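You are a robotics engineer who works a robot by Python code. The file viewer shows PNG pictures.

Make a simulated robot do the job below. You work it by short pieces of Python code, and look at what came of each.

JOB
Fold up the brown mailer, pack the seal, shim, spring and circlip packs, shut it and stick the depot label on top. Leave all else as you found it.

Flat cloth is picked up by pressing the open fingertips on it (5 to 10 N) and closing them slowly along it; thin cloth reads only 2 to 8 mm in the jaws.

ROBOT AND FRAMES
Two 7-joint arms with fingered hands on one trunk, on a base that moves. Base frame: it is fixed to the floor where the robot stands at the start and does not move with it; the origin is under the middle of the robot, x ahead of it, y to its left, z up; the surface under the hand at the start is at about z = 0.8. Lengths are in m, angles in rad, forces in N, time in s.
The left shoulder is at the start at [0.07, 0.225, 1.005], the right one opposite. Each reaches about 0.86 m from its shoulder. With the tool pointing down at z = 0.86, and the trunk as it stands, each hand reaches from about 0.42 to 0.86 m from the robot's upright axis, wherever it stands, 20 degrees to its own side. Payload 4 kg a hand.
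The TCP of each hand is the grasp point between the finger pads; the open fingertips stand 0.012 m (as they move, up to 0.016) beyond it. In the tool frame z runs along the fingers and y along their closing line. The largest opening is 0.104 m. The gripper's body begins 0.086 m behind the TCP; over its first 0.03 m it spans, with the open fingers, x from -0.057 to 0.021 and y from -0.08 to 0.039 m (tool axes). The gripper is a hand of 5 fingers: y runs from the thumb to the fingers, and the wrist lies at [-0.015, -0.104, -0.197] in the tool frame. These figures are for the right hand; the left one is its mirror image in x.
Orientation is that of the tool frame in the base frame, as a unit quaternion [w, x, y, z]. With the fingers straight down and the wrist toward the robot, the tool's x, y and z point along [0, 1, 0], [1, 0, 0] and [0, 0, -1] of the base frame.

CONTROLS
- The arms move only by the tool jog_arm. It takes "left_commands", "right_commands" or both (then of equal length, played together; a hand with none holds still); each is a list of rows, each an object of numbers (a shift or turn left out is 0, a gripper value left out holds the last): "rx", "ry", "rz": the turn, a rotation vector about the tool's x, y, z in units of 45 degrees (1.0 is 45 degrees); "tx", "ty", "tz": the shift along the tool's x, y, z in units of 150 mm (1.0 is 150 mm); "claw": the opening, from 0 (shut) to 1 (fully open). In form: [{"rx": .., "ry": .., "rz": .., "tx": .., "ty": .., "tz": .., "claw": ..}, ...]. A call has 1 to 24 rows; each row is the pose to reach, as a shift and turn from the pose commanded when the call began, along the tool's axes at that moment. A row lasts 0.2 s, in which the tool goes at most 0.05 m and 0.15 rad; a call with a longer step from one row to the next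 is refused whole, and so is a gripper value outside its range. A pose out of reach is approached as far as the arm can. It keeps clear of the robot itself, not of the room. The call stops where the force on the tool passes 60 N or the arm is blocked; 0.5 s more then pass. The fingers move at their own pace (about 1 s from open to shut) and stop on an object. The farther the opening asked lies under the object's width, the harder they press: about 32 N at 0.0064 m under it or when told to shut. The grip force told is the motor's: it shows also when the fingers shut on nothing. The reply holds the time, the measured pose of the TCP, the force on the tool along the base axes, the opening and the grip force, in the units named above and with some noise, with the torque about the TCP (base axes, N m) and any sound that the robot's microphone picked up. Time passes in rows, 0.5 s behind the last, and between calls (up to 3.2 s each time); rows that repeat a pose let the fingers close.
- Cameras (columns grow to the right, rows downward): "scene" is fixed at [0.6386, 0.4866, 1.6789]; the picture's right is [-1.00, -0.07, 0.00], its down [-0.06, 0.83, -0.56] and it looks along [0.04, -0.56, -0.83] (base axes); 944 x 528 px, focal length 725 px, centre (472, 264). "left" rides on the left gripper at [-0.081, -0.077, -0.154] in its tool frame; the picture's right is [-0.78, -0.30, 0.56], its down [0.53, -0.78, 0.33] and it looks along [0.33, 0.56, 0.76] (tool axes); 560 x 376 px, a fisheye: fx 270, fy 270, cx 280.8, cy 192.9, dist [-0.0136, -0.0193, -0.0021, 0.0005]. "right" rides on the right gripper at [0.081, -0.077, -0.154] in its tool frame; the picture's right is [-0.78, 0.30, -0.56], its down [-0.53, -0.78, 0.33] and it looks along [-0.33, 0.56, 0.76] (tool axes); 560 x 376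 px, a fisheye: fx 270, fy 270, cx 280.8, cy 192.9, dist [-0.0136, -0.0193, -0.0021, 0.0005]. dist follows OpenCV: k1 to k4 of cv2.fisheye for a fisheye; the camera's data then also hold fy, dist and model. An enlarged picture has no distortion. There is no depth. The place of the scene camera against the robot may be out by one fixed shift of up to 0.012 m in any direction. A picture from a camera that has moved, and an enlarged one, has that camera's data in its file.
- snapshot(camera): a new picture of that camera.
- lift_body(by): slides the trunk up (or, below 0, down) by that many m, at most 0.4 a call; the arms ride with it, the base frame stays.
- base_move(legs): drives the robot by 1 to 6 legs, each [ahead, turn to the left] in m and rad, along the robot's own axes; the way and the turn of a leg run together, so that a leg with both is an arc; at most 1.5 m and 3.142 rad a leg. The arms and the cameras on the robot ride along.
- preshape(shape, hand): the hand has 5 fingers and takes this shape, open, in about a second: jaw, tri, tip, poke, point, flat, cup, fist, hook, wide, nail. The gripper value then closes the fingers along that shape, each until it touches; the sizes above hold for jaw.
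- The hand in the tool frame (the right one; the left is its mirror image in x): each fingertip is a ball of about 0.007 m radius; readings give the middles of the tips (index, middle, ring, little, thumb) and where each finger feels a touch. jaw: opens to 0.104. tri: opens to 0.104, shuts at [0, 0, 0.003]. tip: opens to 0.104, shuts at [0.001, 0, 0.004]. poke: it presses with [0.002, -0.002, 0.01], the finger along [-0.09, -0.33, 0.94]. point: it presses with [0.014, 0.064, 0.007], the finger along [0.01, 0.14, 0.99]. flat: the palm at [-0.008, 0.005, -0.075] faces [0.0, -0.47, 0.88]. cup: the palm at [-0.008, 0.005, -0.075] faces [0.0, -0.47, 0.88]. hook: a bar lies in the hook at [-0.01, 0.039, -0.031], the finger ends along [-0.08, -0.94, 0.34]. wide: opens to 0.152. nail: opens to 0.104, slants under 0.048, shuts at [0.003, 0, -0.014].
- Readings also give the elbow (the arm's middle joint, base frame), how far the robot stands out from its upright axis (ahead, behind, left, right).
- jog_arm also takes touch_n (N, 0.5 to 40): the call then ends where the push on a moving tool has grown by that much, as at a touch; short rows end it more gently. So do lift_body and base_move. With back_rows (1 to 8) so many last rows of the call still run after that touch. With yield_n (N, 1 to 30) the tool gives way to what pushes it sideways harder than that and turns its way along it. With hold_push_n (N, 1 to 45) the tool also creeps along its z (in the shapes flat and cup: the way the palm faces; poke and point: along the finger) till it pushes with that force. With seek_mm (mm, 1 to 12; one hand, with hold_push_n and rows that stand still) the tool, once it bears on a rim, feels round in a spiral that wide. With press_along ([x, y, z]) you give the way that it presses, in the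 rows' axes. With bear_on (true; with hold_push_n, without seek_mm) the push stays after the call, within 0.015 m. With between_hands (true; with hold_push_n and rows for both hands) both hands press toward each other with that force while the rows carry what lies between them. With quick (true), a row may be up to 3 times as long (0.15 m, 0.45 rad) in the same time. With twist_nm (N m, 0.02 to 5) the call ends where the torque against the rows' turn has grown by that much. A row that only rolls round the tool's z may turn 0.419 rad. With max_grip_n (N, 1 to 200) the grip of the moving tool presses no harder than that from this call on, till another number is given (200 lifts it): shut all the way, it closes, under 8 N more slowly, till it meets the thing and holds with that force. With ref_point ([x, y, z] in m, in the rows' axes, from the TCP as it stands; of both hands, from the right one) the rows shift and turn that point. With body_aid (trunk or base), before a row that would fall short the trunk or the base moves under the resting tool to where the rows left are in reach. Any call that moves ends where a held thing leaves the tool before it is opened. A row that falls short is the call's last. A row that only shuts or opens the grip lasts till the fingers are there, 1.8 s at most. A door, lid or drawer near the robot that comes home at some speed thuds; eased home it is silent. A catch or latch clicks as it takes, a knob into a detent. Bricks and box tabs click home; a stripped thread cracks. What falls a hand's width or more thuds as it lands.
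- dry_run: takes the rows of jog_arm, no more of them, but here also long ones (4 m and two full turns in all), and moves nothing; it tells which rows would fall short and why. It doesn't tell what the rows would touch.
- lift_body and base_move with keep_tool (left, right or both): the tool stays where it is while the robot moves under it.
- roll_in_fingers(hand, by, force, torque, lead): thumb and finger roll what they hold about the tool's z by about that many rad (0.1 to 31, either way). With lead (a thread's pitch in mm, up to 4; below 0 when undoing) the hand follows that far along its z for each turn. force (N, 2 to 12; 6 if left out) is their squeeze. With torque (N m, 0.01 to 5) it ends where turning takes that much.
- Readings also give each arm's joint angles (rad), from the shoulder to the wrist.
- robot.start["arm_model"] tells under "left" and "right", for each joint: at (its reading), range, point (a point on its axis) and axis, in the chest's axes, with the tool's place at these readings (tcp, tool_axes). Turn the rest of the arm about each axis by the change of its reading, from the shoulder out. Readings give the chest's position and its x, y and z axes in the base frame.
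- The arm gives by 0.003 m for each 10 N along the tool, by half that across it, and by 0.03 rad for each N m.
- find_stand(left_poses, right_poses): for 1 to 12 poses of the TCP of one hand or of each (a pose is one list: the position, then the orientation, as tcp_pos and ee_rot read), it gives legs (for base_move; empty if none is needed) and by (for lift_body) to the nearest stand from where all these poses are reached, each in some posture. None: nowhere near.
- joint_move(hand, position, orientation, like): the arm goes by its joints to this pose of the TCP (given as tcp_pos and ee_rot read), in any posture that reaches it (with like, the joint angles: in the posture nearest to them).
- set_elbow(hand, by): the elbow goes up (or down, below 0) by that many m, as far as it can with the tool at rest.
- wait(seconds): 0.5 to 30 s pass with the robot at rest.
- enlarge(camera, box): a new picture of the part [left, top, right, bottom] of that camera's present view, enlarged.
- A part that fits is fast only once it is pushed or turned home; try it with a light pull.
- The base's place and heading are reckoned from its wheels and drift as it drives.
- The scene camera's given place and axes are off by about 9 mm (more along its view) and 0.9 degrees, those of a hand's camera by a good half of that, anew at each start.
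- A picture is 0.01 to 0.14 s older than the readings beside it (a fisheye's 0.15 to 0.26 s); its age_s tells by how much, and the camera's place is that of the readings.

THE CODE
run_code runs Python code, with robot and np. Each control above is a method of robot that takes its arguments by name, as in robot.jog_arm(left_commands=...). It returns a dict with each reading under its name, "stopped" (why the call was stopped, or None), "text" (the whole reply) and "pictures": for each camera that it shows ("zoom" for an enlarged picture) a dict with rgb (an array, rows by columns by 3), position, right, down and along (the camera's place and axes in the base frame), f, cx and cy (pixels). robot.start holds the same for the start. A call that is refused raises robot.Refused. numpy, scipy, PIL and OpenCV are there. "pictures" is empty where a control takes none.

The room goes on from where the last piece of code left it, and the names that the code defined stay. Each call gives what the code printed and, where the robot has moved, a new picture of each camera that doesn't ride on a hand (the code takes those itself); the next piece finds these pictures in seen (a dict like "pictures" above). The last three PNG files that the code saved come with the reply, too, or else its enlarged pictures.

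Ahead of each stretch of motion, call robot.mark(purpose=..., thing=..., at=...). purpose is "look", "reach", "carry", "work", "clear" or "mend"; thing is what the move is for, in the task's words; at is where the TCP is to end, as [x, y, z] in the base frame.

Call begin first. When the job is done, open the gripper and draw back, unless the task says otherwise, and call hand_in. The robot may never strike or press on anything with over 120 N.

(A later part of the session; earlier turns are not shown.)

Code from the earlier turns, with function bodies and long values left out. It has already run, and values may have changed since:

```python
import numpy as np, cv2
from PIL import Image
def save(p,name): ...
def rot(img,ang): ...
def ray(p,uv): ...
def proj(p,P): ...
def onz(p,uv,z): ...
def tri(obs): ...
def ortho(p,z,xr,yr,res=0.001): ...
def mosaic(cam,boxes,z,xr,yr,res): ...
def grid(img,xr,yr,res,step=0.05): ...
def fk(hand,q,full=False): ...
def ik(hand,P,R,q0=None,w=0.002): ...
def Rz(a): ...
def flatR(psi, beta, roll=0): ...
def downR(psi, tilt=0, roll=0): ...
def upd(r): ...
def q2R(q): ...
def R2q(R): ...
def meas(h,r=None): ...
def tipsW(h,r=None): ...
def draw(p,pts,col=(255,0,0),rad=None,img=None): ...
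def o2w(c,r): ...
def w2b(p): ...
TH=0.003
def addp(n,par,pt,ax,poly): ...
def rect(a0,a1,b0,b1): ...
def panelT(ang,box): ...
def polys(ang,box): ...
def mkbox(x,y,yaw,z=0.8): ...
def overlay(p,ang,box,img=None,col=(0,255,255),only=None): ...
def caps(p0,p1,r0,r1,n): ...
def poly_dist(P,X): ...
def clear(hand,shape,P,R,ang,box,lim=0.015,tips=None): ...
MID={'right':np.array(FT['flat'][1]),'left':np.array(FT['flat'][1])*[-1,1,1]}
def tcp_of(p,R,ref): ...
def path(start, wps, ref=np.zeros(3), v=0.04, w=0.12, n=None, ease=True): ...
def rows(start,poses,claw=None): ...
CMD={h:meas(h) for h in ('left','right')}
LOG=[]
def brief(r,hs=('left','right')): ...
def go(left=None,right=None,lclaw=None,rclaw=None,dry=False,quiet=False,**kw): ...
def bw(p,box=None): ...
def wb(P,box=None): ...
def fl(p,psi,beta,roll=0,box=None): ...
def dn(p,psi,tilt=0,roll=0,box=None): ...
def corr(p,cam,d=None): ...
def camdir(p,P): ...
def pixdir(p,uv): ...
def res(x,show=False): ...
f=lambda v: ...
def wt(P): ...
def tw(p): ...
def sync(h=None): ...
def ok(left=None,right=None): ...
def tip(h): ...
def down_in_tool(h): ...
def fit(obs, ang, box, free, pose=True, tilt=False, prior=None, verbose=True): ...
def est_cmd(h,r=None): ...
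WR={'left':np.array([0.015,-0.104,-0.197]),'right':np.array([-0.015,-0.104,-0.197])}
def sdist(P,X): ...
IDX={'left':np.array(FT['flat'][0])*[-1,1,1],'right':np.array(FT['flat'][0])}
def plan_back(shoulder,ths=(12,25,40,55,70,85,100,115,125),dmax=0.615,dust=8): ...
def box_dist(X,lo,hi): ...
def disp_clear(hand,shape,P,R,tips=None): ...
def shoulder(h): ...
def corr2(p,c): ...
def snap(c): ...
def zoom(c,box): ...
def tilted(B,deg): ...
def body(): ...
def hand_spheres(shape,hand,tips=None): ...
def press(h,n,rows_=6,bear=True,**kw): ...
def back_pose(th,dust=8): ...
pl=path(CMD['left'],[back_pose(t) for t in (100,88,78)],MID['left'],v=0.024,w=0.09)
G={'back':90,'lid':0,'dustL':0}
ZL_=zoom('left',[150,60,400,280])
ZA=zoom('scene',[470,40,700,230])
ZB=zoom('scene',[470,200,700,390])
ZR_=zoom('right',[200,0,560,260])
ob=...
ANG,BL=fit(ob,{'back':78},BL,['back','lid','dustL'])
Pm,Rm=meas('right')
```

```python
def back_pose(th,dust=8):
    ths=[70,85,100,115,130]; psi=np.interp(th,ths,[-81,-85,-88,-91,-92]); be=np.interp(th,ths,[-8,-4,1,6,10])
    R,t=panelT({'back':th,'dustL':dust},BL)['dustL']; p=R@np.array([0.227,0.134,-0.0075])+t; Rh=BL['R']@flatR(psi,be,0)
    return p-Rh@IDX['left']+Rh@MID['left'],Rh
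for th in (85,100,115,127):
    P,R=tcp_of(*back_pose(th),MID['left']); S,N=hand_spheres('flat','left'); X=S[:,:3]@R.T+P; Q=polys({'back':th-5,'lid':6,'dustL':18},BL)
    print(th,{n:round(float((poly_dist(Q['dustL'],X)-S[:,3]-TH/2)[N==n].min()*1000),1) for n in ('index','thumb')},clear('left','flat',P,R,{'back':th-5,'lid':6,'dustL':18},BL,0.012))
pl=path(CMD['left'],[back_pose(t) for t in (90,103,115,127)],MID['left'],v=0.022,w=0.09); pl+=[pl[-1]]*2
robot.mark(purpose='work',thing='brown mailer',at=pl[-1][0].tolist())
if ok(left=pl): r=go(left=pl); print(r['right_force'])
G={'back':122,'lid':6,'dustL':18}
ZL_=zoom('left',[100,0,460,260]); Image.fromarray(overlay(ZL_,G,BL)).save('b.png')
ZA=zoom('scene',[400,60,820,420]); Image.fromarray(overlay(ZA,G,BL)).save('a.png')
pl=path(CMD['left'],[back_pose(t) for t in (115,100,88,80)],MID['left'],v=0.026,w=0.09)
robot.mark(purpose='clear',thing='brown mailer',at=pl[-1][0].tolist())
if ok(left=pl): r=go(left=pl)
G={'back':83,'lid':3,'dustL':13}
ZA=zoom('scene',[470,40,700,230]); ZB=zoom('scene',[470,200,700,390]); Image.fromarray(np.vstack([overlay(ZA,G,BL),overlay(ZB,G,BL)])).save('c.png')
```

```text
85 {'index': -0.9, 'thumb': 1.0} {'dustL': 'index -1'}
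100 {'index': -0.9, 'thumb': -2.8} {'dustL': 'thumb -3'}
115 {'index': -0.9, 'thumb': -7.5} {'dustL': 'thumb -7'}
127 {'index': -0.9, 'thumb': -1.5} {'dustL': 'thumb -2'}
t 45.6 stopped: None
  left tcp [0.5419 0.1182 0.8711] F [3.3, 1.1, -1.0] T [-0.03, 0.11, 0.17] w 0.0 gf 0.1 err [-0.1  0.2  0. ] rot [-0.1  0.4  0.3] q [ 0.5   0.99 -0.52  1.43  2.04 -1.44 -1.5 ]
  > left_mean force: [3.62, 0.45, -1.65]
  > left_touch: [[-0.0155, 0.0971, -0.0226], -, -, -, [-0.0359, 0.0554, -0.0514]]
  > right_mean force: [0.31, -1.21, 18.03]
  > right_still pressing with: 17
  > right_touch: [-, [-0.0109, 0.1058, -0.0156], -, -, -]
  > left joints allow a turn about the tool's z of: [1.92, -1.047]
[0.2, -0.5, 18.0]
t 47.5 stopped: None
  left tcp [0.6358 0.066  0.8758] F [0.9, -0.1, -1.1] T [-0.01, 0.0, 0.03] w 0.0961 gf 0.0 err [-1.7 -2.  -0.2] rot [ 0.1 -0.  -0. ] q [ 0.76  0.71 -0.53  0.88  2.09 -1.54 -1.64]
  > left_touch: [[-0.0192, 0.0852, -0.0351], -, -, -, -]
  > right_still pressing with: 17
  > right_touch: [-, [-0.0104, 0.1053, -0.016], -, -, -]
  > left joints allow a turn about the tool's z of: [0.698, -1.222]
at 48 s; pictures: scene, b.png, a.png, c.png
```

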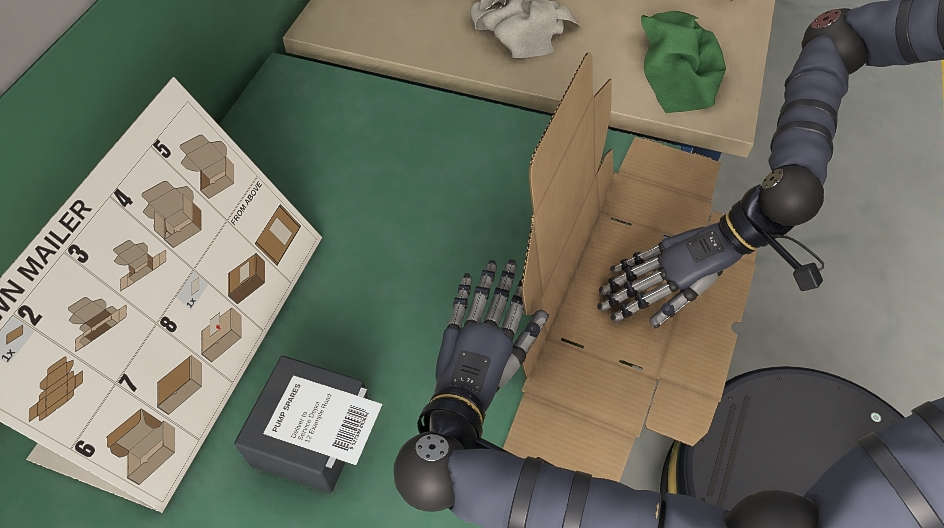

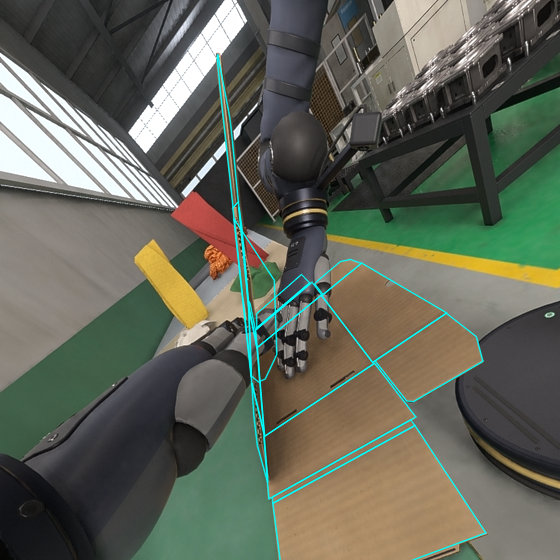

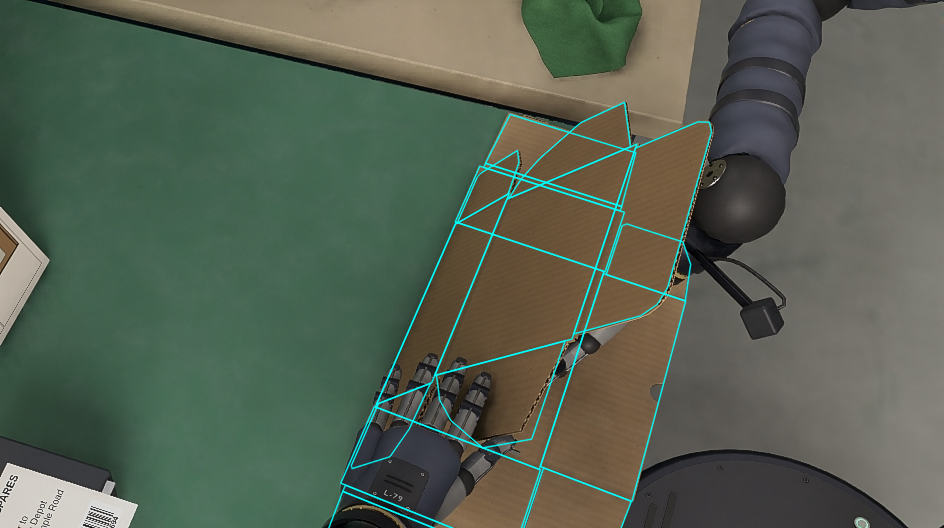

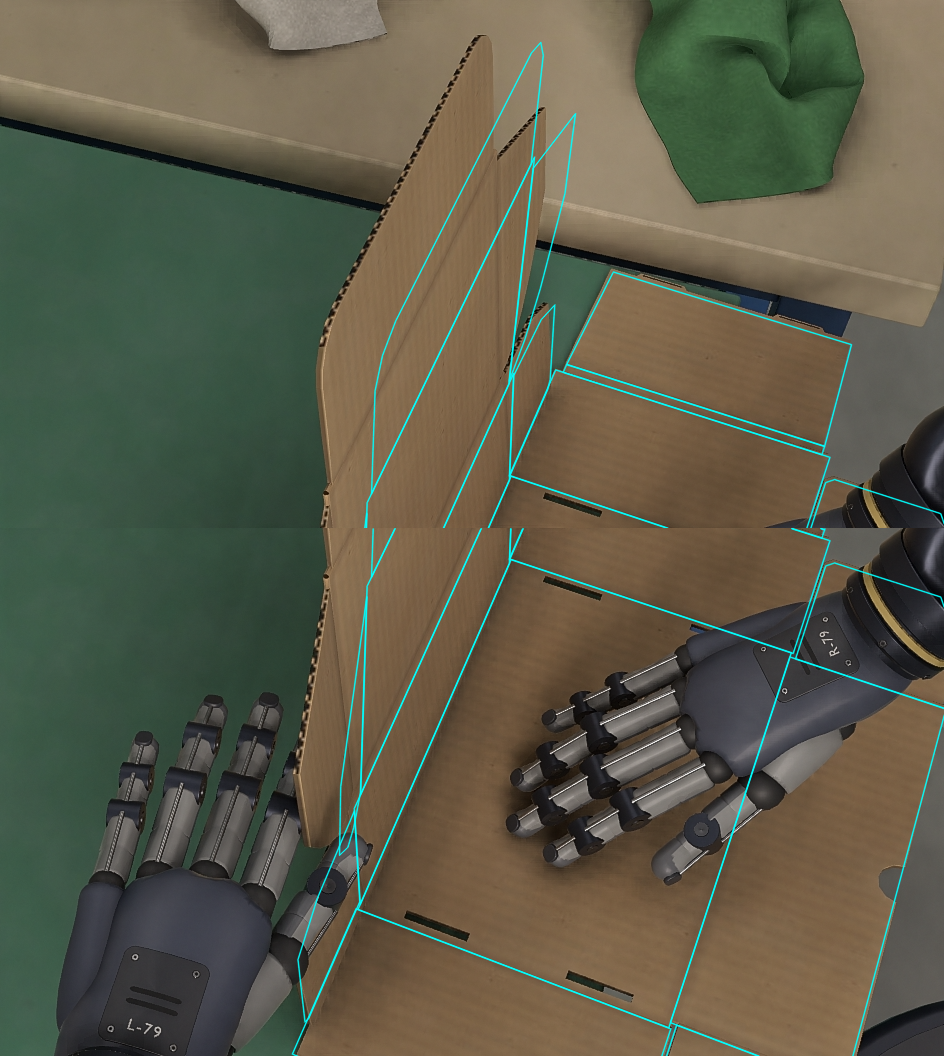

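```python
print(wb(tip('left'),BL))
pl=path(CMD['left'],[fl((0.15,0.185,0.135),-76,6,box=BL),fl((0.158,0.185,0.085),-76,14,box=BL)],MID['left'],v=0.022,w=0.09)
for P,R in pl: print(clear('left','flat',P,R,{'back':72,'lid':2,'dustL':8},BL,0.015),disp_clear('left','flat',P,R),np.linalg.norm(P+R@WR['left']-shoulder('left')).round(3))
robot.mark(purpose='reach',thing='brown mailer',at=pl[-1][0].tolist())
if ok(left=pl): r=go(left=pl)
G={'back':72,'lid':2,'dustL':8}
ZA=zoom('scene',[470,40,700,230]); ZB=zoom('scene',[470,200,700,390]); Image.fromarray(np.vstack([overlay(ZA,G,BL),overlay(ZB,G,BL)])).save('c.png')
ZR_=zoom('right',[200,0,560,260]); Image.fromarray(overlay(ZR_,G,BL)).save('b.png')
```

```text
[0.1323 0.127  0.1498]
{'dustL': 'index -5'} palm 86 0.598
{'dustL': 'index -6'} palm 89 0.599
{'dustL': 'index 5'} little 87 0.597
{'dustL': 'index 14'} little 83 0.592
{} little 72 0.594
{} little 58 0.598
{} little 53 0.599
t 50.2 stopped: None
  left tcp [0.6744 0.134  0.8401] F [0.2, -0.5, 0.0] T [0.03, 0.0, -0.03] w 0.0961 gf 0.1 err [ 1.2  0.2 -0.5] rot [ 0.2 -0.1 -0. ] q [ 0.82  0.78 -0.61  0.86  1.84 -1.44 -1.56]
  > right_still pressing with: 17
  > right_touch: [-, [-0.011, 0.1056, -0.0164], -, -, -]
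  > left joints allow a turn about the tool's z of: [0.524, -4.189]
at 50 s; pictures: scene, c.png, b.png
```

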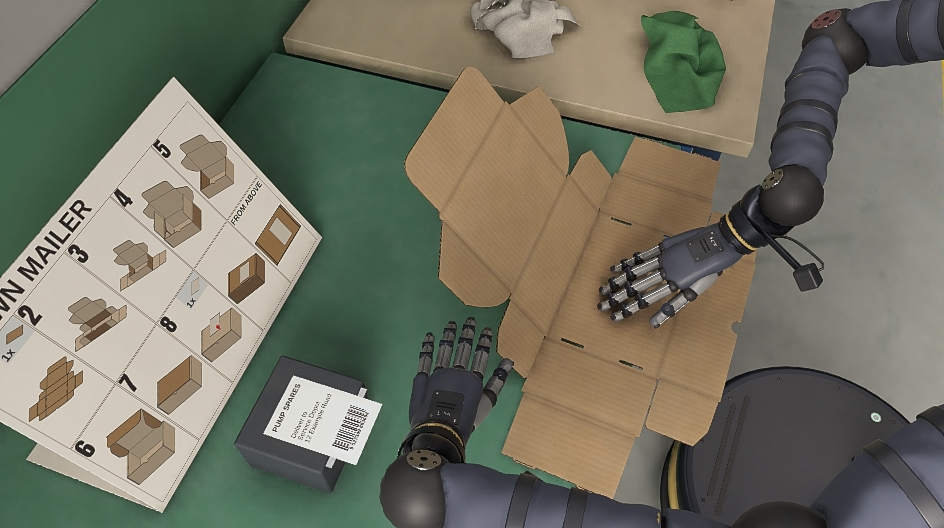

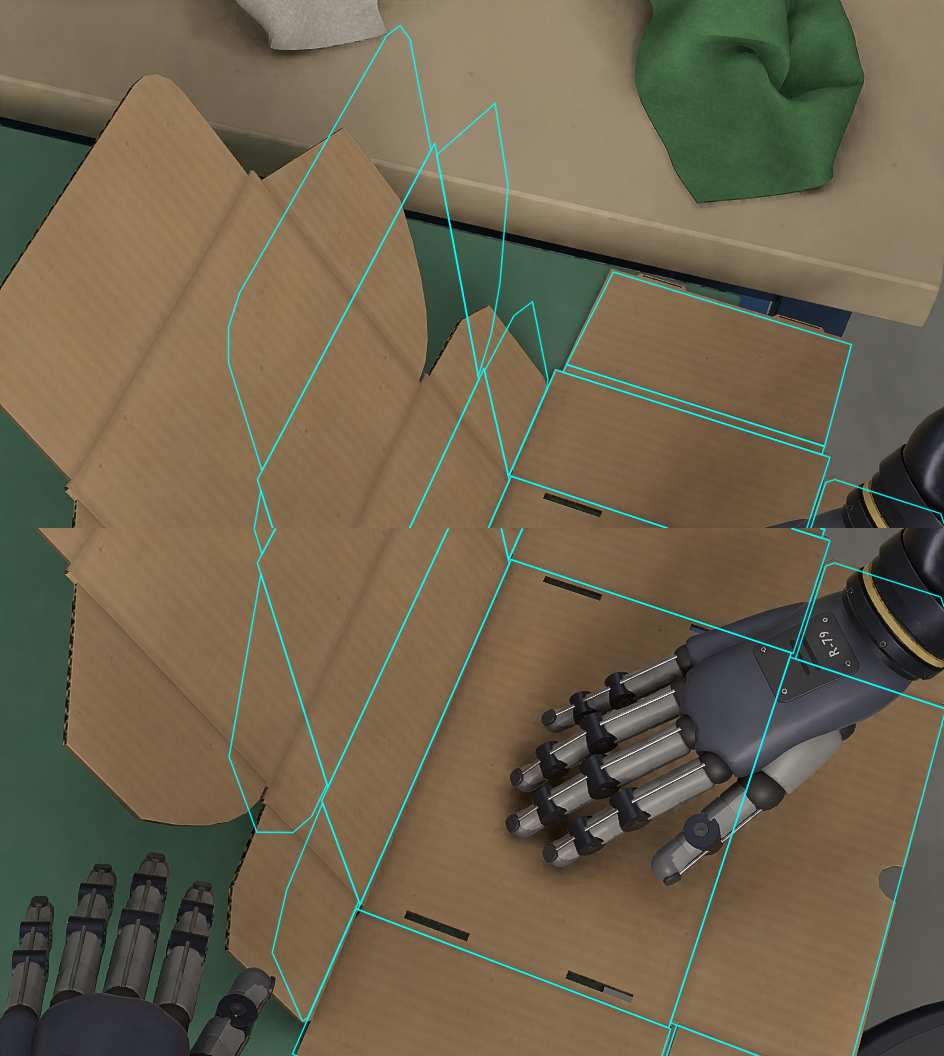

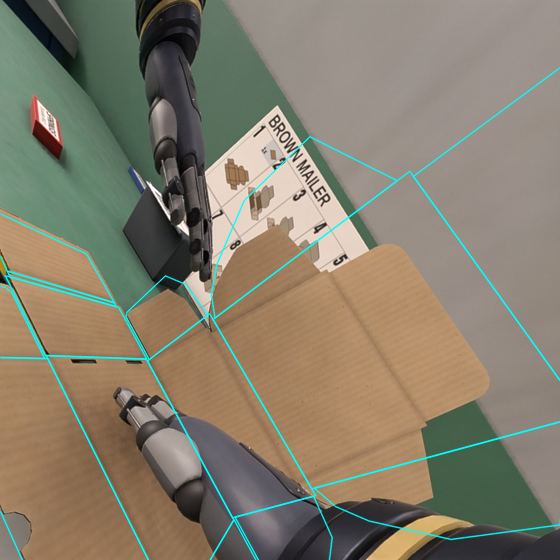

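```python
ob=[(ZA,'base',(.057,-.1123),(544,496)),(ZB,'base',(.057,.1123),(405,387)),(ZB,'base',(-.057,.1123),(630,469)),(ZA,'inR',(.071,-.2905),(612,269)),(ZA,'inR',(-.071,-.2905),(851,341)),
(ZA,'dustR',(.279,-.182),(344,129)),(ZA,'lid',(.3126,-.108),(252,171)),(ZA,'lid',(.3126,.108),(68,489)),(ZA,'ebR',(.1435,-.1885),(490,307)),(ZB,'dustL',(.279,.182),(67,215)),(ZB,'dustL',(.228,.182),(141,291)),(ZB,'ebL',(.1435,.1885),(230,420)),(ZB,'back',(.1612,.116),(265,275)),
(ZR_,'dustL',(.279,.182),(287,232)),(ZR_,'lid',(.3126,.108),(331,271)),(ZR_,'lid',(.3126,-.108),(427,424))]
ANG,BL=fit(ob,{'back':45},BL,['back','lid','dustL','dustR','ebL'])
```

```text
fit [  0.4614  -0.0838 -20.143   47.7529   0.2409  12.4626  -2.1834   2.487 ] ['back', 'lid', 'dustL', 'dustR', 'ebL'] res mm [ 1.4  2.6  0.4  2.   1.5  1.6  2.2  3.1  2.1  3.1  3.5  2.2  3.7 15.4  6.5  2. ] table [0.0304 0.3021 0.    ]
at 50 s; pictures: none, as the robot has not moved
```

```python
rr=robot.snapshot(camera='scene'); print(rr['text'],rr['taken'])
ZA=zoom('scene',[390,50,700,230]); ZB=zoom('scene',[390,200,700,380]); G={'back':47.7,'dustL':12}; Image.fromarray(np.vstack([overlay(ZA,G,BL),overlay(ZB,G,BL)])).save('c.png')
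ZR_=zoom('right',[200,0,560,260]); Image.fromarray(overlay(ZR_,G,BL)).save('b.png')
```

```text
taken
at 50 s; pictures: c.png, b.png
```

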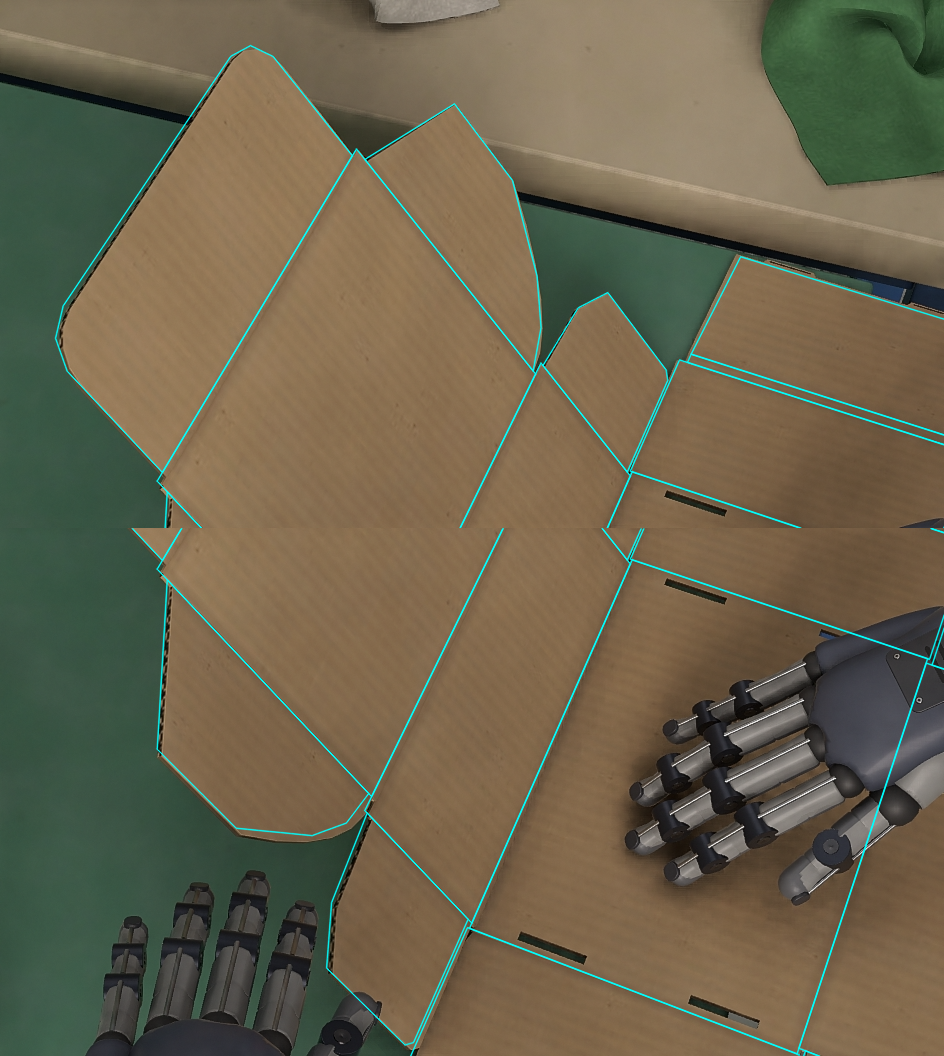

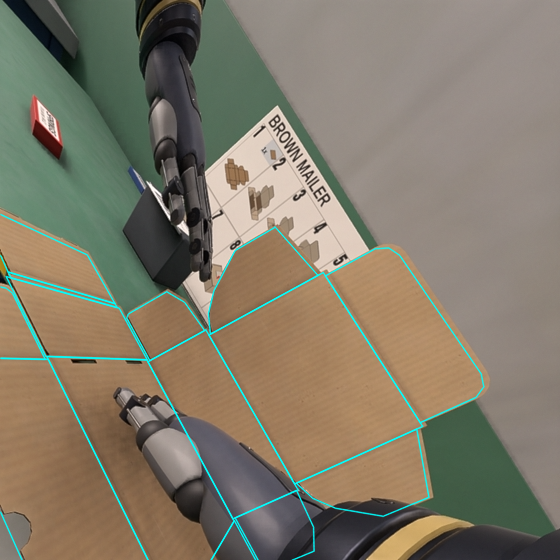

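```python
ANG={'back':47.5,'dustL':12}
def chk(hand,shape,poses,angs,box=None,lim=0.012,step=1):
    box=box or BL
    for i in range(0,len(poses),step):
        P,R=poses[i]; a=angs[i] if isinstance(angs,list) else angs; c=clear(hand,shape,P,R,a,box,lim)
        if 'z' in c:
            S,N=hand_spheres(shape,hand); X=S[:,:3]@R.T+P; d=box_dist(X,[0,0,-0.03],[0.8,1.3,0])-S[:,3]; c.pop('z')
            if d.min()<lim: c['table']='%s %.0f'%(N[d.argmin()],d.min()*1000)
        if c: print('  ',i,c)
def hh(pL,sL,pR,sR):
    A,NA=hand_spheres(sL,'left');B,NB=hand_spheres(sR,'right'); XA=A[:,:3]@pL[1].T+pL[0]; XB=B[:,:3]@pR[1].T+pR[0]
    d=np.linalg.norm(XA[:,None]-XB[None],axis=2)-A[:,3:4]-B[None,:,3]; i,j=np.unravel_index(d.argmin(),d.shape); return '%s-%s %.0f'%(NA[i],NB[j],d.min()*1000)
def front_pose(th,r=0.064,b=0.035):
    t=np.radians(th); be=np.interp(th,[0,45,90,130,165],[-4,0,12,30,42]); ps=np.interp(th,[0,90,165],[-38,-34,-38])
    return fl((-0.078-r*np.cos(t)-0.0095*np.sin(t),b,0.0015+r*np.sin(t)-0.0095*np.cos(t)),ps,be,box=BL)
CMD['right']=(est_cmd('right')[0],CMD['right'][1]); t0=wb(tip('right'),BL); print(t0)
pr=path(CMD['right'],[fl((t0[0],t0[1],0.022),38,33,box=BL),fl((0.028,0.0,0.026),100,42,box=BL),fl((0.030,-0.005,0.009),103,42,box=BL)],MID['right'],v=0.018,w=0.11)
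pl=path(CMD['left'],[fl((0.06,0.235,0.085),-68,12,box=BL),fl((-0.14,0.16,0.06),-50,6,box=BL),fl((-0.19,0.075,0.0),-42,-2,box=BL),fl((-0.178,0.055,-0.016),-38,-4,box=BL),fl((-0.143,0.035,-0.018),-38,-4,box=BL)],MID['left'],v=0.035,w=0.11)
print(len(pr),len(pl)); chk('right','flat',pr,ANG); print('L'); chk('left','flat',pl,ANG)
ths=[5,20,40,60,80,100,120,140,155,165]; pf=[tcp_of(*front_pose(t),MID['left']) for t in ths]
print('fold'); chk('left','flat',pf,[{**ANG,'front':t} for t in ths])
print('R vs front'); chk('right','flat',[tcp_of(*fl((0.030,-0.002,0.009),103,39,box=BL),MID['right'])]*len(ths),[{**ANG,'front':t} for t in ths],lim=0.01)
print([hh(p,'flat',pr[-1],'flat') for p in pf[-4:]])
print(ok(left=pl,right=pr),ok(left=pl[::2]+pf))
```

```text
[ 0.0197  0.0446 -0.0063]
16 18
   0 {'base': 'ring -8', 'table': 'middle -7'}
   1 {'base': 'middle -1', 'table': 'middle 2'}
   2 {'base': 'middle 12'}
   14 {'base': 'middle 2', 'table': 'middle 5'}
   15 {'base': 'middle -1', 'back': 'little 11', 'table': 'middle 2'}
L
   15 {'front': 'ring 9'}
   16 {'front': 'ring 4', 'efL': 'little 9'}
   17 {'front': 'ring 2', 'efL': 'little 6'}
fold
   0 {'front': 'ring -7', 'efL': 'little 2'}
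   1 {'front': 'ring -2', 'efL': 'little 6'}
   2 {'front': 'ring -3', 'efL': 'little 11'}
   3 {'front': 'ring -4'}
   4 {'front': 'ring -5'}
   5 {'front': 'ring -4'}
   6 {'front': 'ring -3'}
   7 {'front': 'ring -0'}
   8 {'front': 'middle 1'}
   9 {'front': 'middle 1'}
R vs front
   0 {'base': 'middle -1', 'table': 'middle 2'}
   1 {'base': 'middle -1', 'table': 'middle 2'}
   2 {'base': 'middle -1', 'table': 'middle 2'}
   3 {'base': 'middle -1', 'table': 'middle 2'}
   4 {'base': 'middle -1', 'table': 'middle 2'}
   5 {'base': 'middle -1', 'table': 'middle 2'}
   6 {'base': 'middle -1', 'table': 'middle 2'}
   7 {'base': 'middle -1', 'front': 'thumb -2', 'table': 'middle 2'}
   8 {'base': 'middle -1', 'front': 'thumb 2', 'table': 'middle 2'}
   9 {'base': 'middle -1', 'front': 'index 0', 'table': 'middle 2'}
['middle-index 80', 'middle-index 64', 'middle-index 53', 'middle-index 48']
DRY: left hand would fall short: row 15, 16 (row 15: joint 4 at its end (1 is at the shoulder); short by 0.006 m and 0.035 rad; another posture of the arm reaches the last pose; with body_aid the robot looks for a place from which the rows are in reach)
True False
at 50 s; pictures: scene
```

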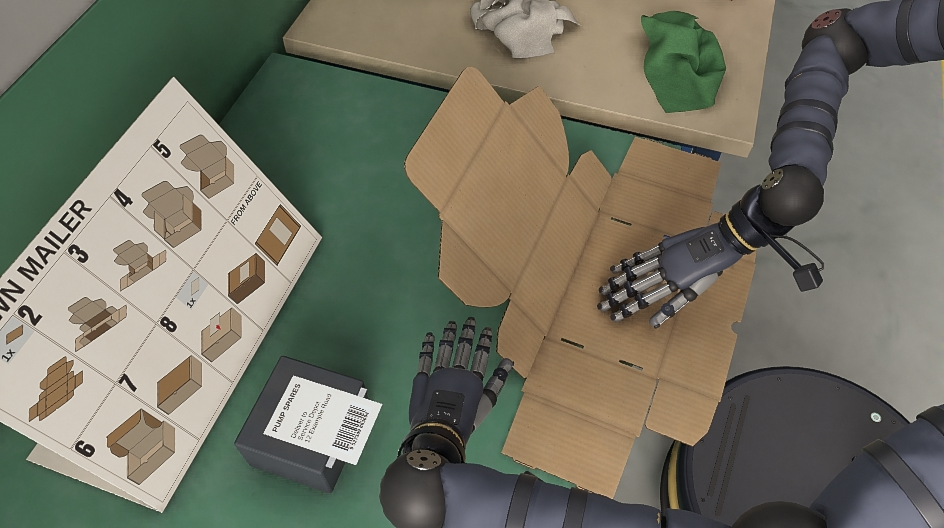

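```python
def front_pose(th,r=0.062,b=0.03):
    t=np.radians(th); be=np.interp(th,[0,45,90,130,165],[-6,-3,2,14,28]); ps=np.interp(th,[0,90,165],[-38,-38,-44])
    return fl((-0.078-r*np.cos(t)-0.011*np.sin(t),b,0.0015+r*np.sin(t)-0.011*np.cos(t)),ps,be,box=BL)
pr=path(CMD['right'],[fl((t0[0],t0[1],0.022),38,33,box=BL),fl((0.031,0.0,0.026),106,42,box=BL),fl((0.034,-0.005,0.007),111,42,box=BL)],MID['right'],v=0.018,w=0.12)
pl=path(CMD['left'],[fl((0.06,0.235,0.085),-68,12,box=BL),fl((-0.14,0.16,0.06),-50,6,box=BL),fl((-0.192,0.075,0.0),-42,-2,box=BL),fl((-0.18,0.055,-0.019),-38,-5,box=BL),fl((-0.143,0.03,-0.02),-38,-6,box=BL)],MID['left'],v=0.035,w=0.11)
pf=[tcp_of(*front_pose(t),MID['left']) for t in ths]
chk('left','flat',pl,ANG); print('fold'); chk('left','flat',pf,[{**ANG,'front':t} for t in ths])
print('R vs front'); chk('right','flat',[tcp_of(*fl((0.033,-0.001,0.009),111,39,box=BL),MID['right'])]*3,[{**ANG,'front':t} for t in ths[-3:]],lim=0.012)
g=ok(left=pl,right=pr) and ok(left=pl[::2]+pf); print(g)
if g:
    robot.mark(purpose='reach',thing='brown mailer',at=pl[-1][0].tolist())
    r=go(left=pl,right=pr)
    robot.mark(purpose='work',thing='brown mailer',at=(CMD['right'][0]-[0,0,0.012]).tolist())
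    r=press('right',19,5)
    ZA=zoom('scene',[480,150,800,470]); Image.fromarray(overlay(ZA,ANG,BL)).save('a.png')
    ZL_=zoom('left',[150,20,450,260]); Image.fromarray(overlay(ZL_,ANG,BL)).save('b.png')
```

```text
15 {'front': 'ring 12'}
   16 {'front': 'ring 7'}
   17 {'front': 'ring 5', 'efL': 'little 12'}
fold
   0 {'front': 'ring -4', 'efL': 'little 5'}
   1 {'front': 'ring 0', 'efL': 'little 9'}
   2 {'front': 'ring -2'}
   3 {'front': 'ring -3'}
   4 {'front': 'ring -4'}
   5 {'front': 'ring -4'}
   6 {'front': 'ring -4'}
   7 {'front': 'ring -1'}
   8 {'front': 'ring 2'}
   9 {'front': 'middle 3'}
R vs front
   0 {'base': 'middle -1', 'front': 'thumb 9', 'back': 'little 7', 'table': 'middle 2'}
   1 {'base': 'middle -1', 'front': 'thumb 1', 'back': 'little 7', 'table': 'middle 2'}
   2 {'base': 'middle -1', 'front': 'index 6', 'back': 'little 7', 'table': 'middle 2'}
True
t 55.6 stopped: None
  left tcp [0.2902 0.0501 0.706 ] F [-2.7, 0.6, 2.6] T [-0.2, -0.37, -0.03] w 0.0961 gf 0.1 err [ 1.5 -2.2  0.7] rot [-0.5 -0.8  0.3] q [-0.86  0.2   0.03  1.95  1.91 -0.57 -1.98]
  right tcp [ 0.4801 -0.2085  0.8091] F [0.8, 0.7, 2.4] T [0.24, -0.04, -0.12] w 0.0959 gf 0.1 err [-2.6 -2.7 -3.9] rot [ 1.3 -1.  -0. ] q [ 1.22  0.34 -1.55  1.29  1.65 -1.16 -1.08]
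  > left_touch: [-, -, [0.0369, 0.1041, -0.0238], -, -]
  > right_touch: [-, [-0.0086, 0.1095, -0.0191], -, -, -]
  > left joints allow a turn about the tool's z of: [4.887, -1.571]
  > right joints allow a turn about the tool's z of: [2.618, -1.92]
t 57.2 stopped: None
  left tcp [0.2899 0.0505 0.7064] F [-0.5, -0.1, 3.0] T [-0.15, -0.29, -0.09] w 0.0961 gf 0.0 err [ 1.2 -1.8  1.1] rot [-0.3 -0.5  0.1] q [-0.86  0.21  0.03  1.96  1.9  -0.56 -1.96]
  right tcp [ 0.4788 -0.2095  0.8042] F [-0.9, -6.4, 15.7] T [1.78, -0.15, 0.08] w 0.0959 gf 0.1 err [-3.9 -3.7  4.5] rot [ 3.4 -1.3  0.3] q [ 1.2   0.35 -1.53  1.27  1.67 -1.14 -1.13]
  > left_mean force: [-1.63, 0.61, 2.73]
  > left_touch: [-, -, [0.0377, 0.1045, -0.0221], -, -]
  > right_mean force: [-0.22, -5.01, 12.41]
  > right_still pressing with: 19
  > right_touch: [[0.0123, 0.0966, -0.0186], [-0.0094, 0.1118, -0.0205], -, -, -]
  > right joints allow a turn about the tool's z of: [3.84, -1.92]
at 57 s; pictures: scene, a.png, b.png
```

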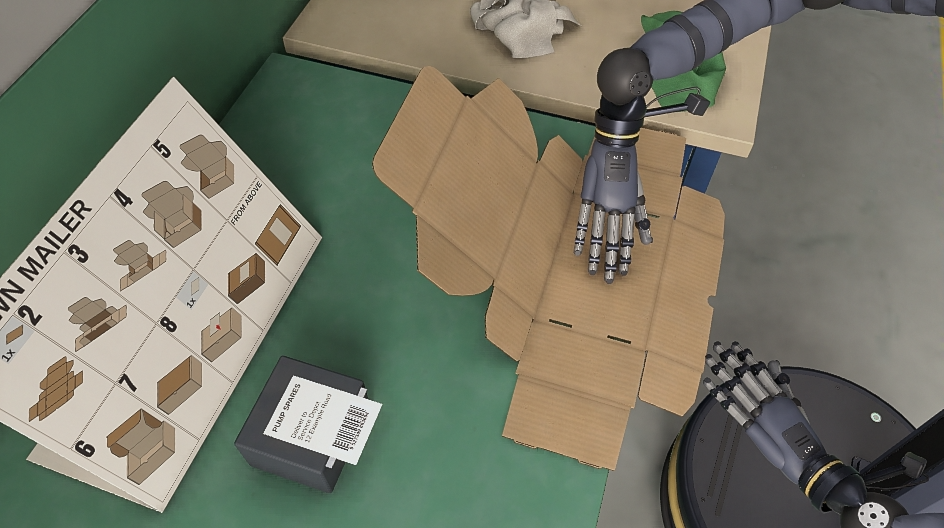

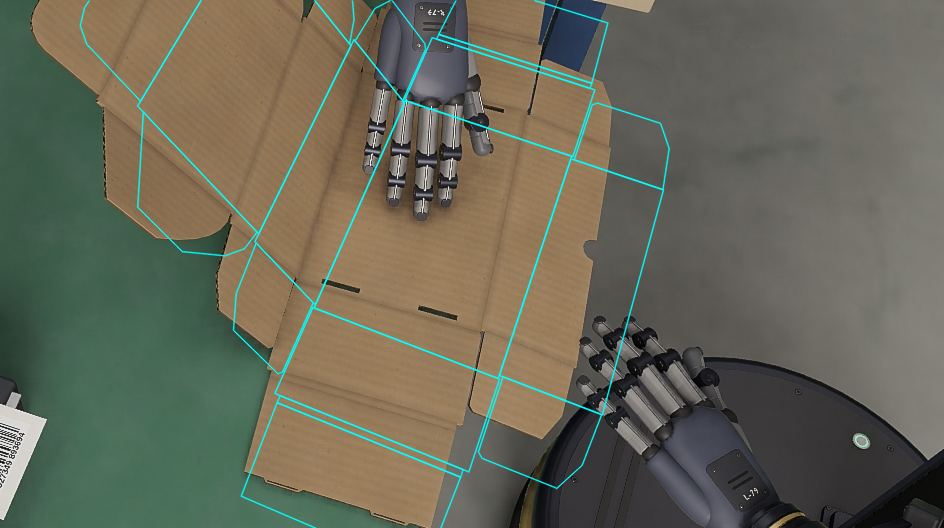

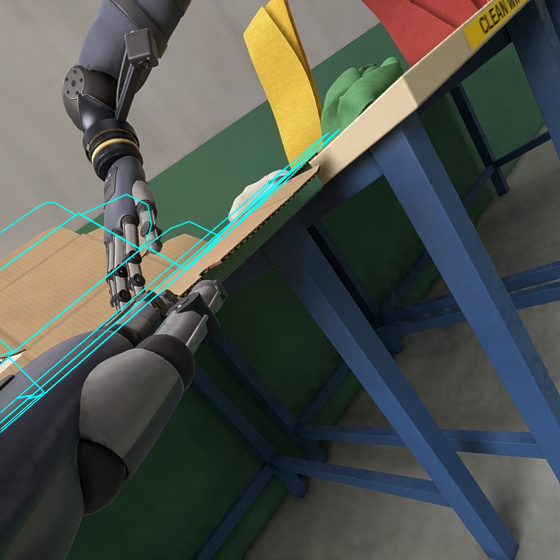

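```python
ZB=zoom('scene',[600,170,800,420]); save(ZB,'b.png')
ob=[(ZA,'base',(.057,.1123),(323,282)),(ZA,'base',(.025,.1123),(359,291)),(ZA,'base',(-.025,.1123),(419,308)),(ZA,'base',(-.057,.1123),(457,317)),(ZA,'base',(-.057,-.1123),(503,111)),(ZA,'inL',(.071,.2905),(245,470)),(ZA,'lid',(.3126,.108),(98,102)),(ZA,'dustL',(.279,.182),(106,197)),(ZA,'ebL',(.1435,.1885),(219,307)),
(ZA,'efL',(-.1435,.1885),(542,438)),(ZA,'efL',(-.156,.163),(564,414)),(ZA,'efR',(-.1435,-.1885),(603,79)),(ZA,'front',(-.151,0),(583,250)),(ZL_,'efR',(-.1435,-.1885),(318,167))]
A2,BL2=fit(ob,ANG,BL,['back','front','efL'])
print(wb(tipsW('left'),BL2)); print(wb(tipsW('right'),BL2))
print([ (wb(P+R@MID['left'],BL)*1000).round().tolist() for P,R in pl])
```

```text
fit [  0.4869  -0.1193 -13.924   43.5482 -13.8243   1.331 ] ['back', 'front', 'efL'] res mm [1.8 0.3 1.  0.4 0.2 0.6 1.4 1.5 2.2 1.3 1.5 3.2 3.1 2.6] table [0.0637 0.2739 0.    ]
[[-0.1929  0.0645 -0.0181]
 [-0.1703  0.0718 -0.0163]
 [-0.1614  0.0943 -0.0163]
 [-0.1638  0.1272 -0.0195]
 [-0.2465  0.0735 -0.0228]]
[[-0.0227  0.0023  0.0118]
 [-0.0054  0.0224  0.009 ]
 [ 0.019   0.016   0.0108]
 [ 0.0451  0.0031  0.0275]
 [-0.0421 -0.0377  0.04  ]]
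[[153.0, 190.0, 85.0], [138.0, 202.0, 85.0], [113.0, 221.0, 85.0], [81.0, 236.0, 85.0], [53.0, 232.0, 85.0], [23.0, 221.0, 84.0], [-11.0, 209.0, 81.0], [-47.0, 195.0, 77.0], [-82.0, 182.0, 72.0], [-114.0, 170.0, 66.0], [-142.0, 159.0, 59.0], [-168.0, 139.0, 46.0], [-187.0, 109.0, 27.0], [-193.0, 80.0, 5.0], [-182.0, 58.0, -18.0], [-164.0, 41.0, -20.0], [-149.0, 33.0, -20.0], [-143.0, 30.0, -20.0]]
at 57 s; pictures: b.png
```

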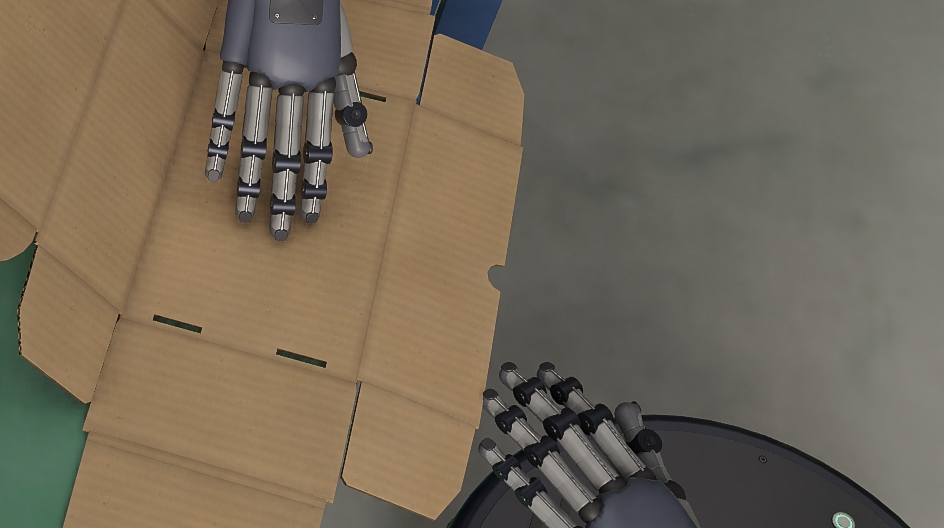

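```python
BL=BL2; ANG={'back':43.5,'dustL':12}
sync('left'); CMD['right']=(est_cmd('right')[0],CMD['right'][1]); t0=wb(tip('right'),BL); print(t0)
pl=path(CMD['left'],[fl((-0.205,0.075,-0.014),-43,-4,box=BL),fl((-0.208,0.06,-0.04),-40,-6,box=BL),fl((-0.195,0.05,-0.044),-38,-6,box=BL)],MID['left'],v=0.014)
pr=[CMD['right']]*3+path(CMD['right'],[(bw([t0[0],t0[1],0.026],BL),CMD['right'][1]),fl((0.034,0.0,0.026),111,42,box=BL),fl((0.036,-0.003,0.007),111,42,box=BL)],MID['right'],v=0.016,w=0.12)
print(len(pl),len(pr))
if ok(left=pl,right=pr):
    robot.mark(purpose='mend',thing='brown mailer',at=pl[-1][0].tolist())
    r=go(left=pl,right=pr)
    robot.mark(purpose='work',thing='brown mailer',at=(CMD['right'][0]-[0,0,0.012]).tolist())
    r=press('right',19,4)
    G={**ANG,'front':-5}
    ZA=zoom('scene',[480,150,800,470]); Image.fromarray(overlay(ZA,G,BL)).save('a.png')
    ZL_=zoom('left',[150,20,450,260]); Image.fromarray(overlay(ZL_,G,BL)).save('b.png')
```

```text
[-0.0029  0.0158 -0.0062]
8 11
t 60.5 stopped: None
  left tcp [0.2552 0.0305 0.6801] F [0.2, 1.0, -0.7] T [0.02, -0.04, 0.04] w 0.0961 gf 0.0 err [ 0.4  1.3 -1.2] rot [ 0.3  0.5 -0.1] q [-0.9   0.14 -0.08  1.89  2.11 -0.44 -2.27]
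  right tcp [ 0.5243 -0.2363  0.8128] F [-0.2, -1.0, 5.5] T [0.56, 0.0, 0.02] w 0.0959 gf 0.1 err [ 0.6  0.5 -0.2] rot [ 1.1 -0.7  0.1] q [ 1.24  0.22 -1.5   0.96  1.72 -1.28 -1.4 ]
  > right_touch: [-, [-0.0095, 0.1077, -0.0161], -, -, -]
  > left joints allow a turn about the tool's z of: [4.712, -0.524]
  > right joints allow a turn about the tool's z of: [3.84, -0.698]
t 61.6 stopped: None
  left tcp [0.2539 0.0304 0.6802] F [0.6, -0.1, -1.1] T [-0.02, 0.04, 0.03] w 0.0961 gf 0.1 err [-0.9  1.2 -1.1] rot [ 0.3  0.5 -0.1] q [-0.9   0.14 -0.08  1.88  2.11 -0.44 -2.27]
  right tcp [ 0.5223 -0.2377  0.8058] F [0.3, -6.4, 15.0] T [1.56, 0.02, 0.01] w 0.0959 gf 0.0 err [-1.4 -0.9  4.2] rot [ 2.6 -0.8  0.2] q [ 1.22  0.22 -1.48  0.94  1.73 -1.27 -1.44]
  > left_mean force: [-0.44, -0.29, -0.06]
  > right_mean force: [-0.17, -3.95, 11.29]
  > right_still pressing with: 19
  > right_touch: [-, [-0.0117, 0.1097, -0.018], -, -, -]
  > right joints allow a turn about the tool's z of: [3.665, -0.524]
at 62 s; pictures: scene, a.png, b.png
```

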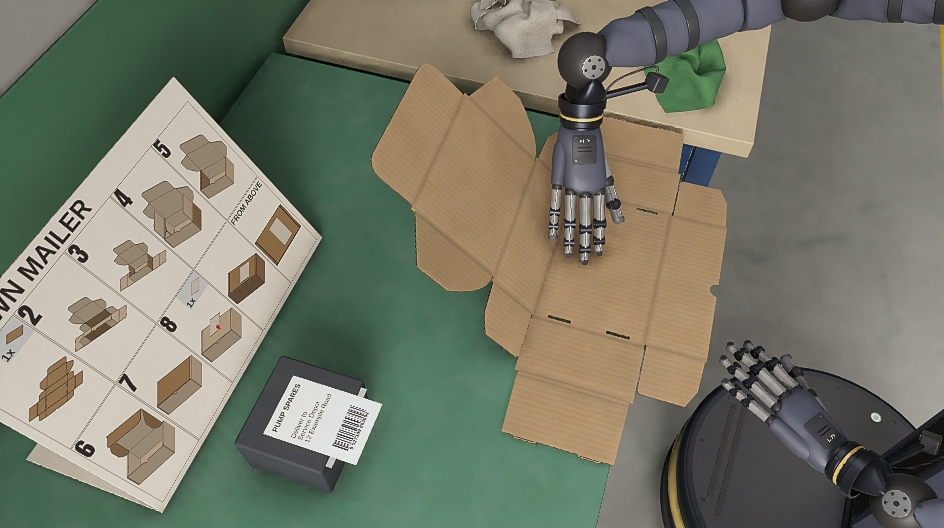

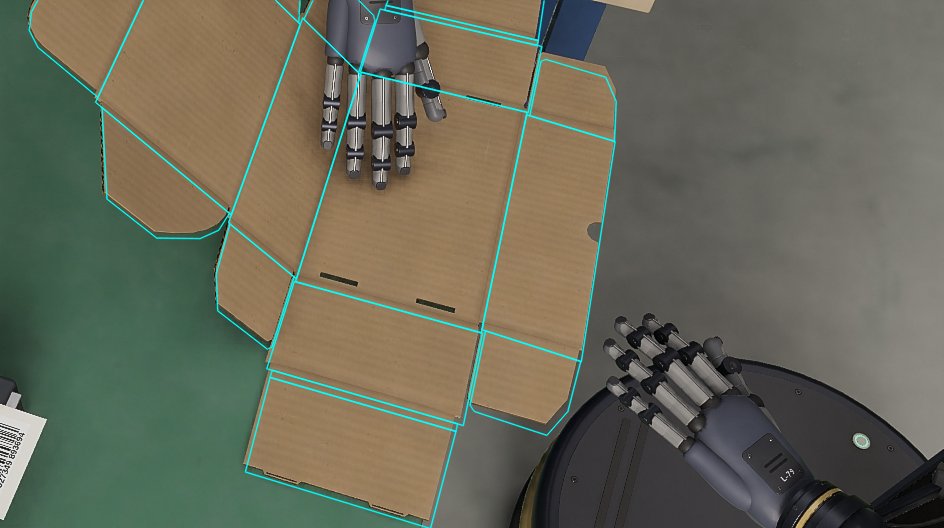

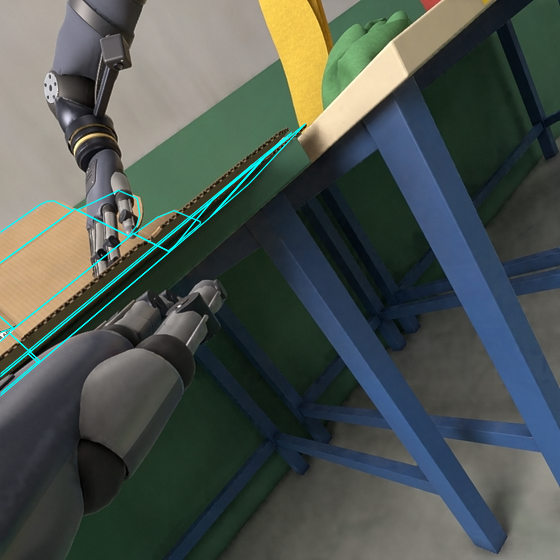

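```python
ob=[(ZA,'base',(.057,.1123),(321,275)),(ZA,'base',(.025,.1123),(357,284)),(ZA,'base',(-.025,.1123),(417,301)),(ZA,'base',(-.057,.1123),(454,310)),(ZA,'base',(-.057,-.1123),(501,105)),(ZA,'inL',(.071,.2905),(245,464)),(ZA,'lid',(.3126,.108),(97,97)),(ZA,'efL',(-.1435,.1885),(546,424)),(ZA,'efR',(-.1435,-.1885),(605,65))]
A2,BL=fit(ob,ANG,BL,['back','front'])
pl=path(CMD['left'],[fl((-0.15,0.033,-0.036),-38,-6,box=BL)]+[front_pose(t) for t in (0,25,50,75,95,115)],MID['left'],v=0.016,w=0.1); print(len(pl))
robot.mark(purpose='work',thing='brown mailer',at=pl[-1][0].tolist())
if ok(left=pl):
    r=go(left=pl+[pl[-1]]*2)
    G={**ANG,'front':115}
    ZA=zoom('scene',[480,150,800,470]); Image.fromarray(overlay(ZA,G,BL)).save('a.png')
    ZR_=zoom('right',[150,0,480,260]); Image.fromarray(overlay(ZR_,G,BL)).save('b.png')
```

```text
fit [  0.4887  -0.1252 -13.6635  43.9205   0.6087] ['back', 'front'] res mm [0.9 0.6 0.5 1.1 0.9 0.3 1.2 1.6 0.8] table [0.0669 0.2686 0.    ]
16
t 65.6 stopped: None
  left tcp [ 0.369  -0.0121  0.8097] F [-3.8, -1.2, 0.6] T [-0.08, -0.28, -0.19] w 0.0961 gf 0.1 err [-3.4  1.  -0.9] rot [ 0.5 -0.  -0.6] q [ 0.39  1.09 -1.35  2.37  2.85  0.78 -1.95]
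  > left_mean force: [-3.28, -0.84, -0.01]
  > left_touch: [-, -, [0.0365, 0.1077, -0.0285], -, -]
  > right_mean force: [3.21, -0.14, 18.48]
  > right_still pressing with: 19
  > right_touch: [-, [-0.0121, 0.1057, -0.0152], -, -, -]
  > left joints allow a turn about the tool's z of: [1.222, -2.094]
at 66 s; pictures: scene, a.png, b.png
```

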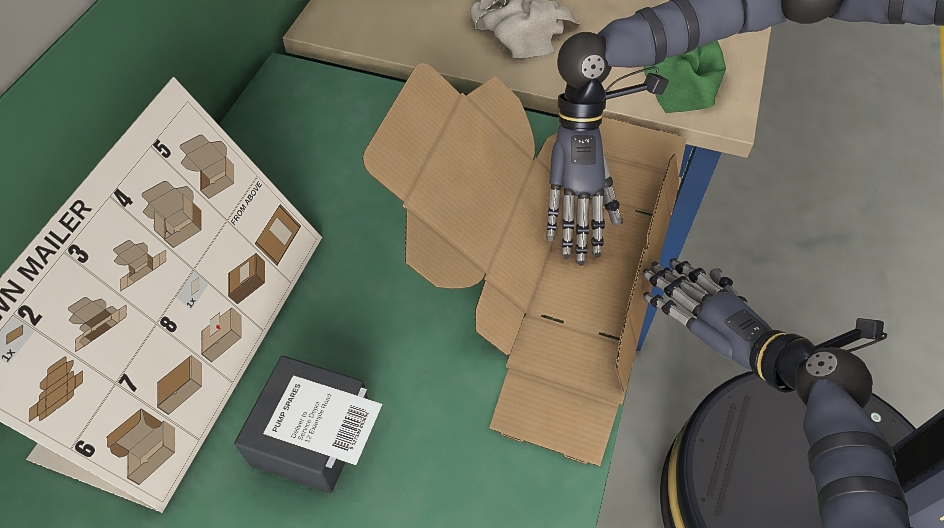

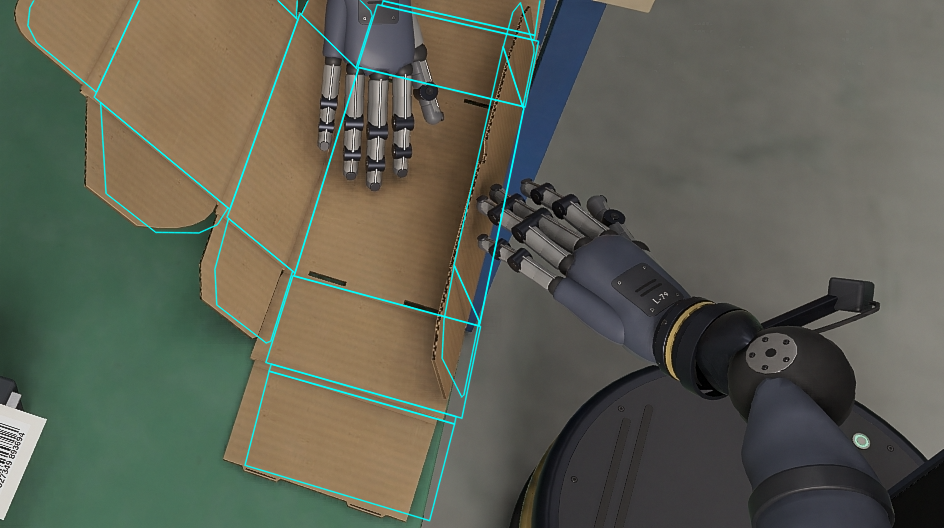

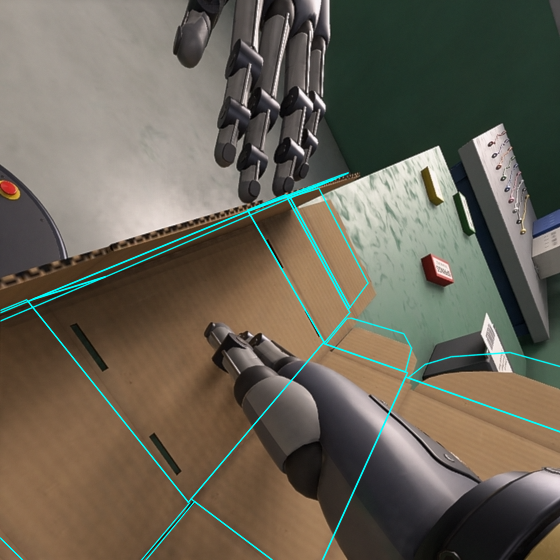

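```python
robot.mark(purpose='work',thing='brown mailer',at=CMD['left'][0].tolist())
for i in range(2):
    r=upd(robot.wait(seconds=2.5)); print(r['t'],r.get('left_mean force'),r['left_force'],r['left_torque'],r['left_fingertips'][2],r.get('left_touch'))
ZA=zoom('scene',[480,150,800,470]); save(ZA,'a.png')
ZP=zoom('right',[330,70,430,170]); save(ZP,'b.png'); ZPK=ZP
```

```text
68.1 [-2.31, 0.69, 2.02] [-2.2, 0.3, 1.5] [-0.14, -0.25, 0.02] [0.033, 0.0969, -0.0231] [None, None, [0.0368, 0.1046, -0.0218], None, None]
70.6 [-2.35, 1.48, 0.8] [-1.6, 0.7, 2.0] [-0.11, -0.24, -0.03] [0.0326, 0.0972, -0.0237] [None, None, [0.0371, 0.1044, -0.0226], None, None]
at 71 s; pictures: scene, a.png, b.png
```

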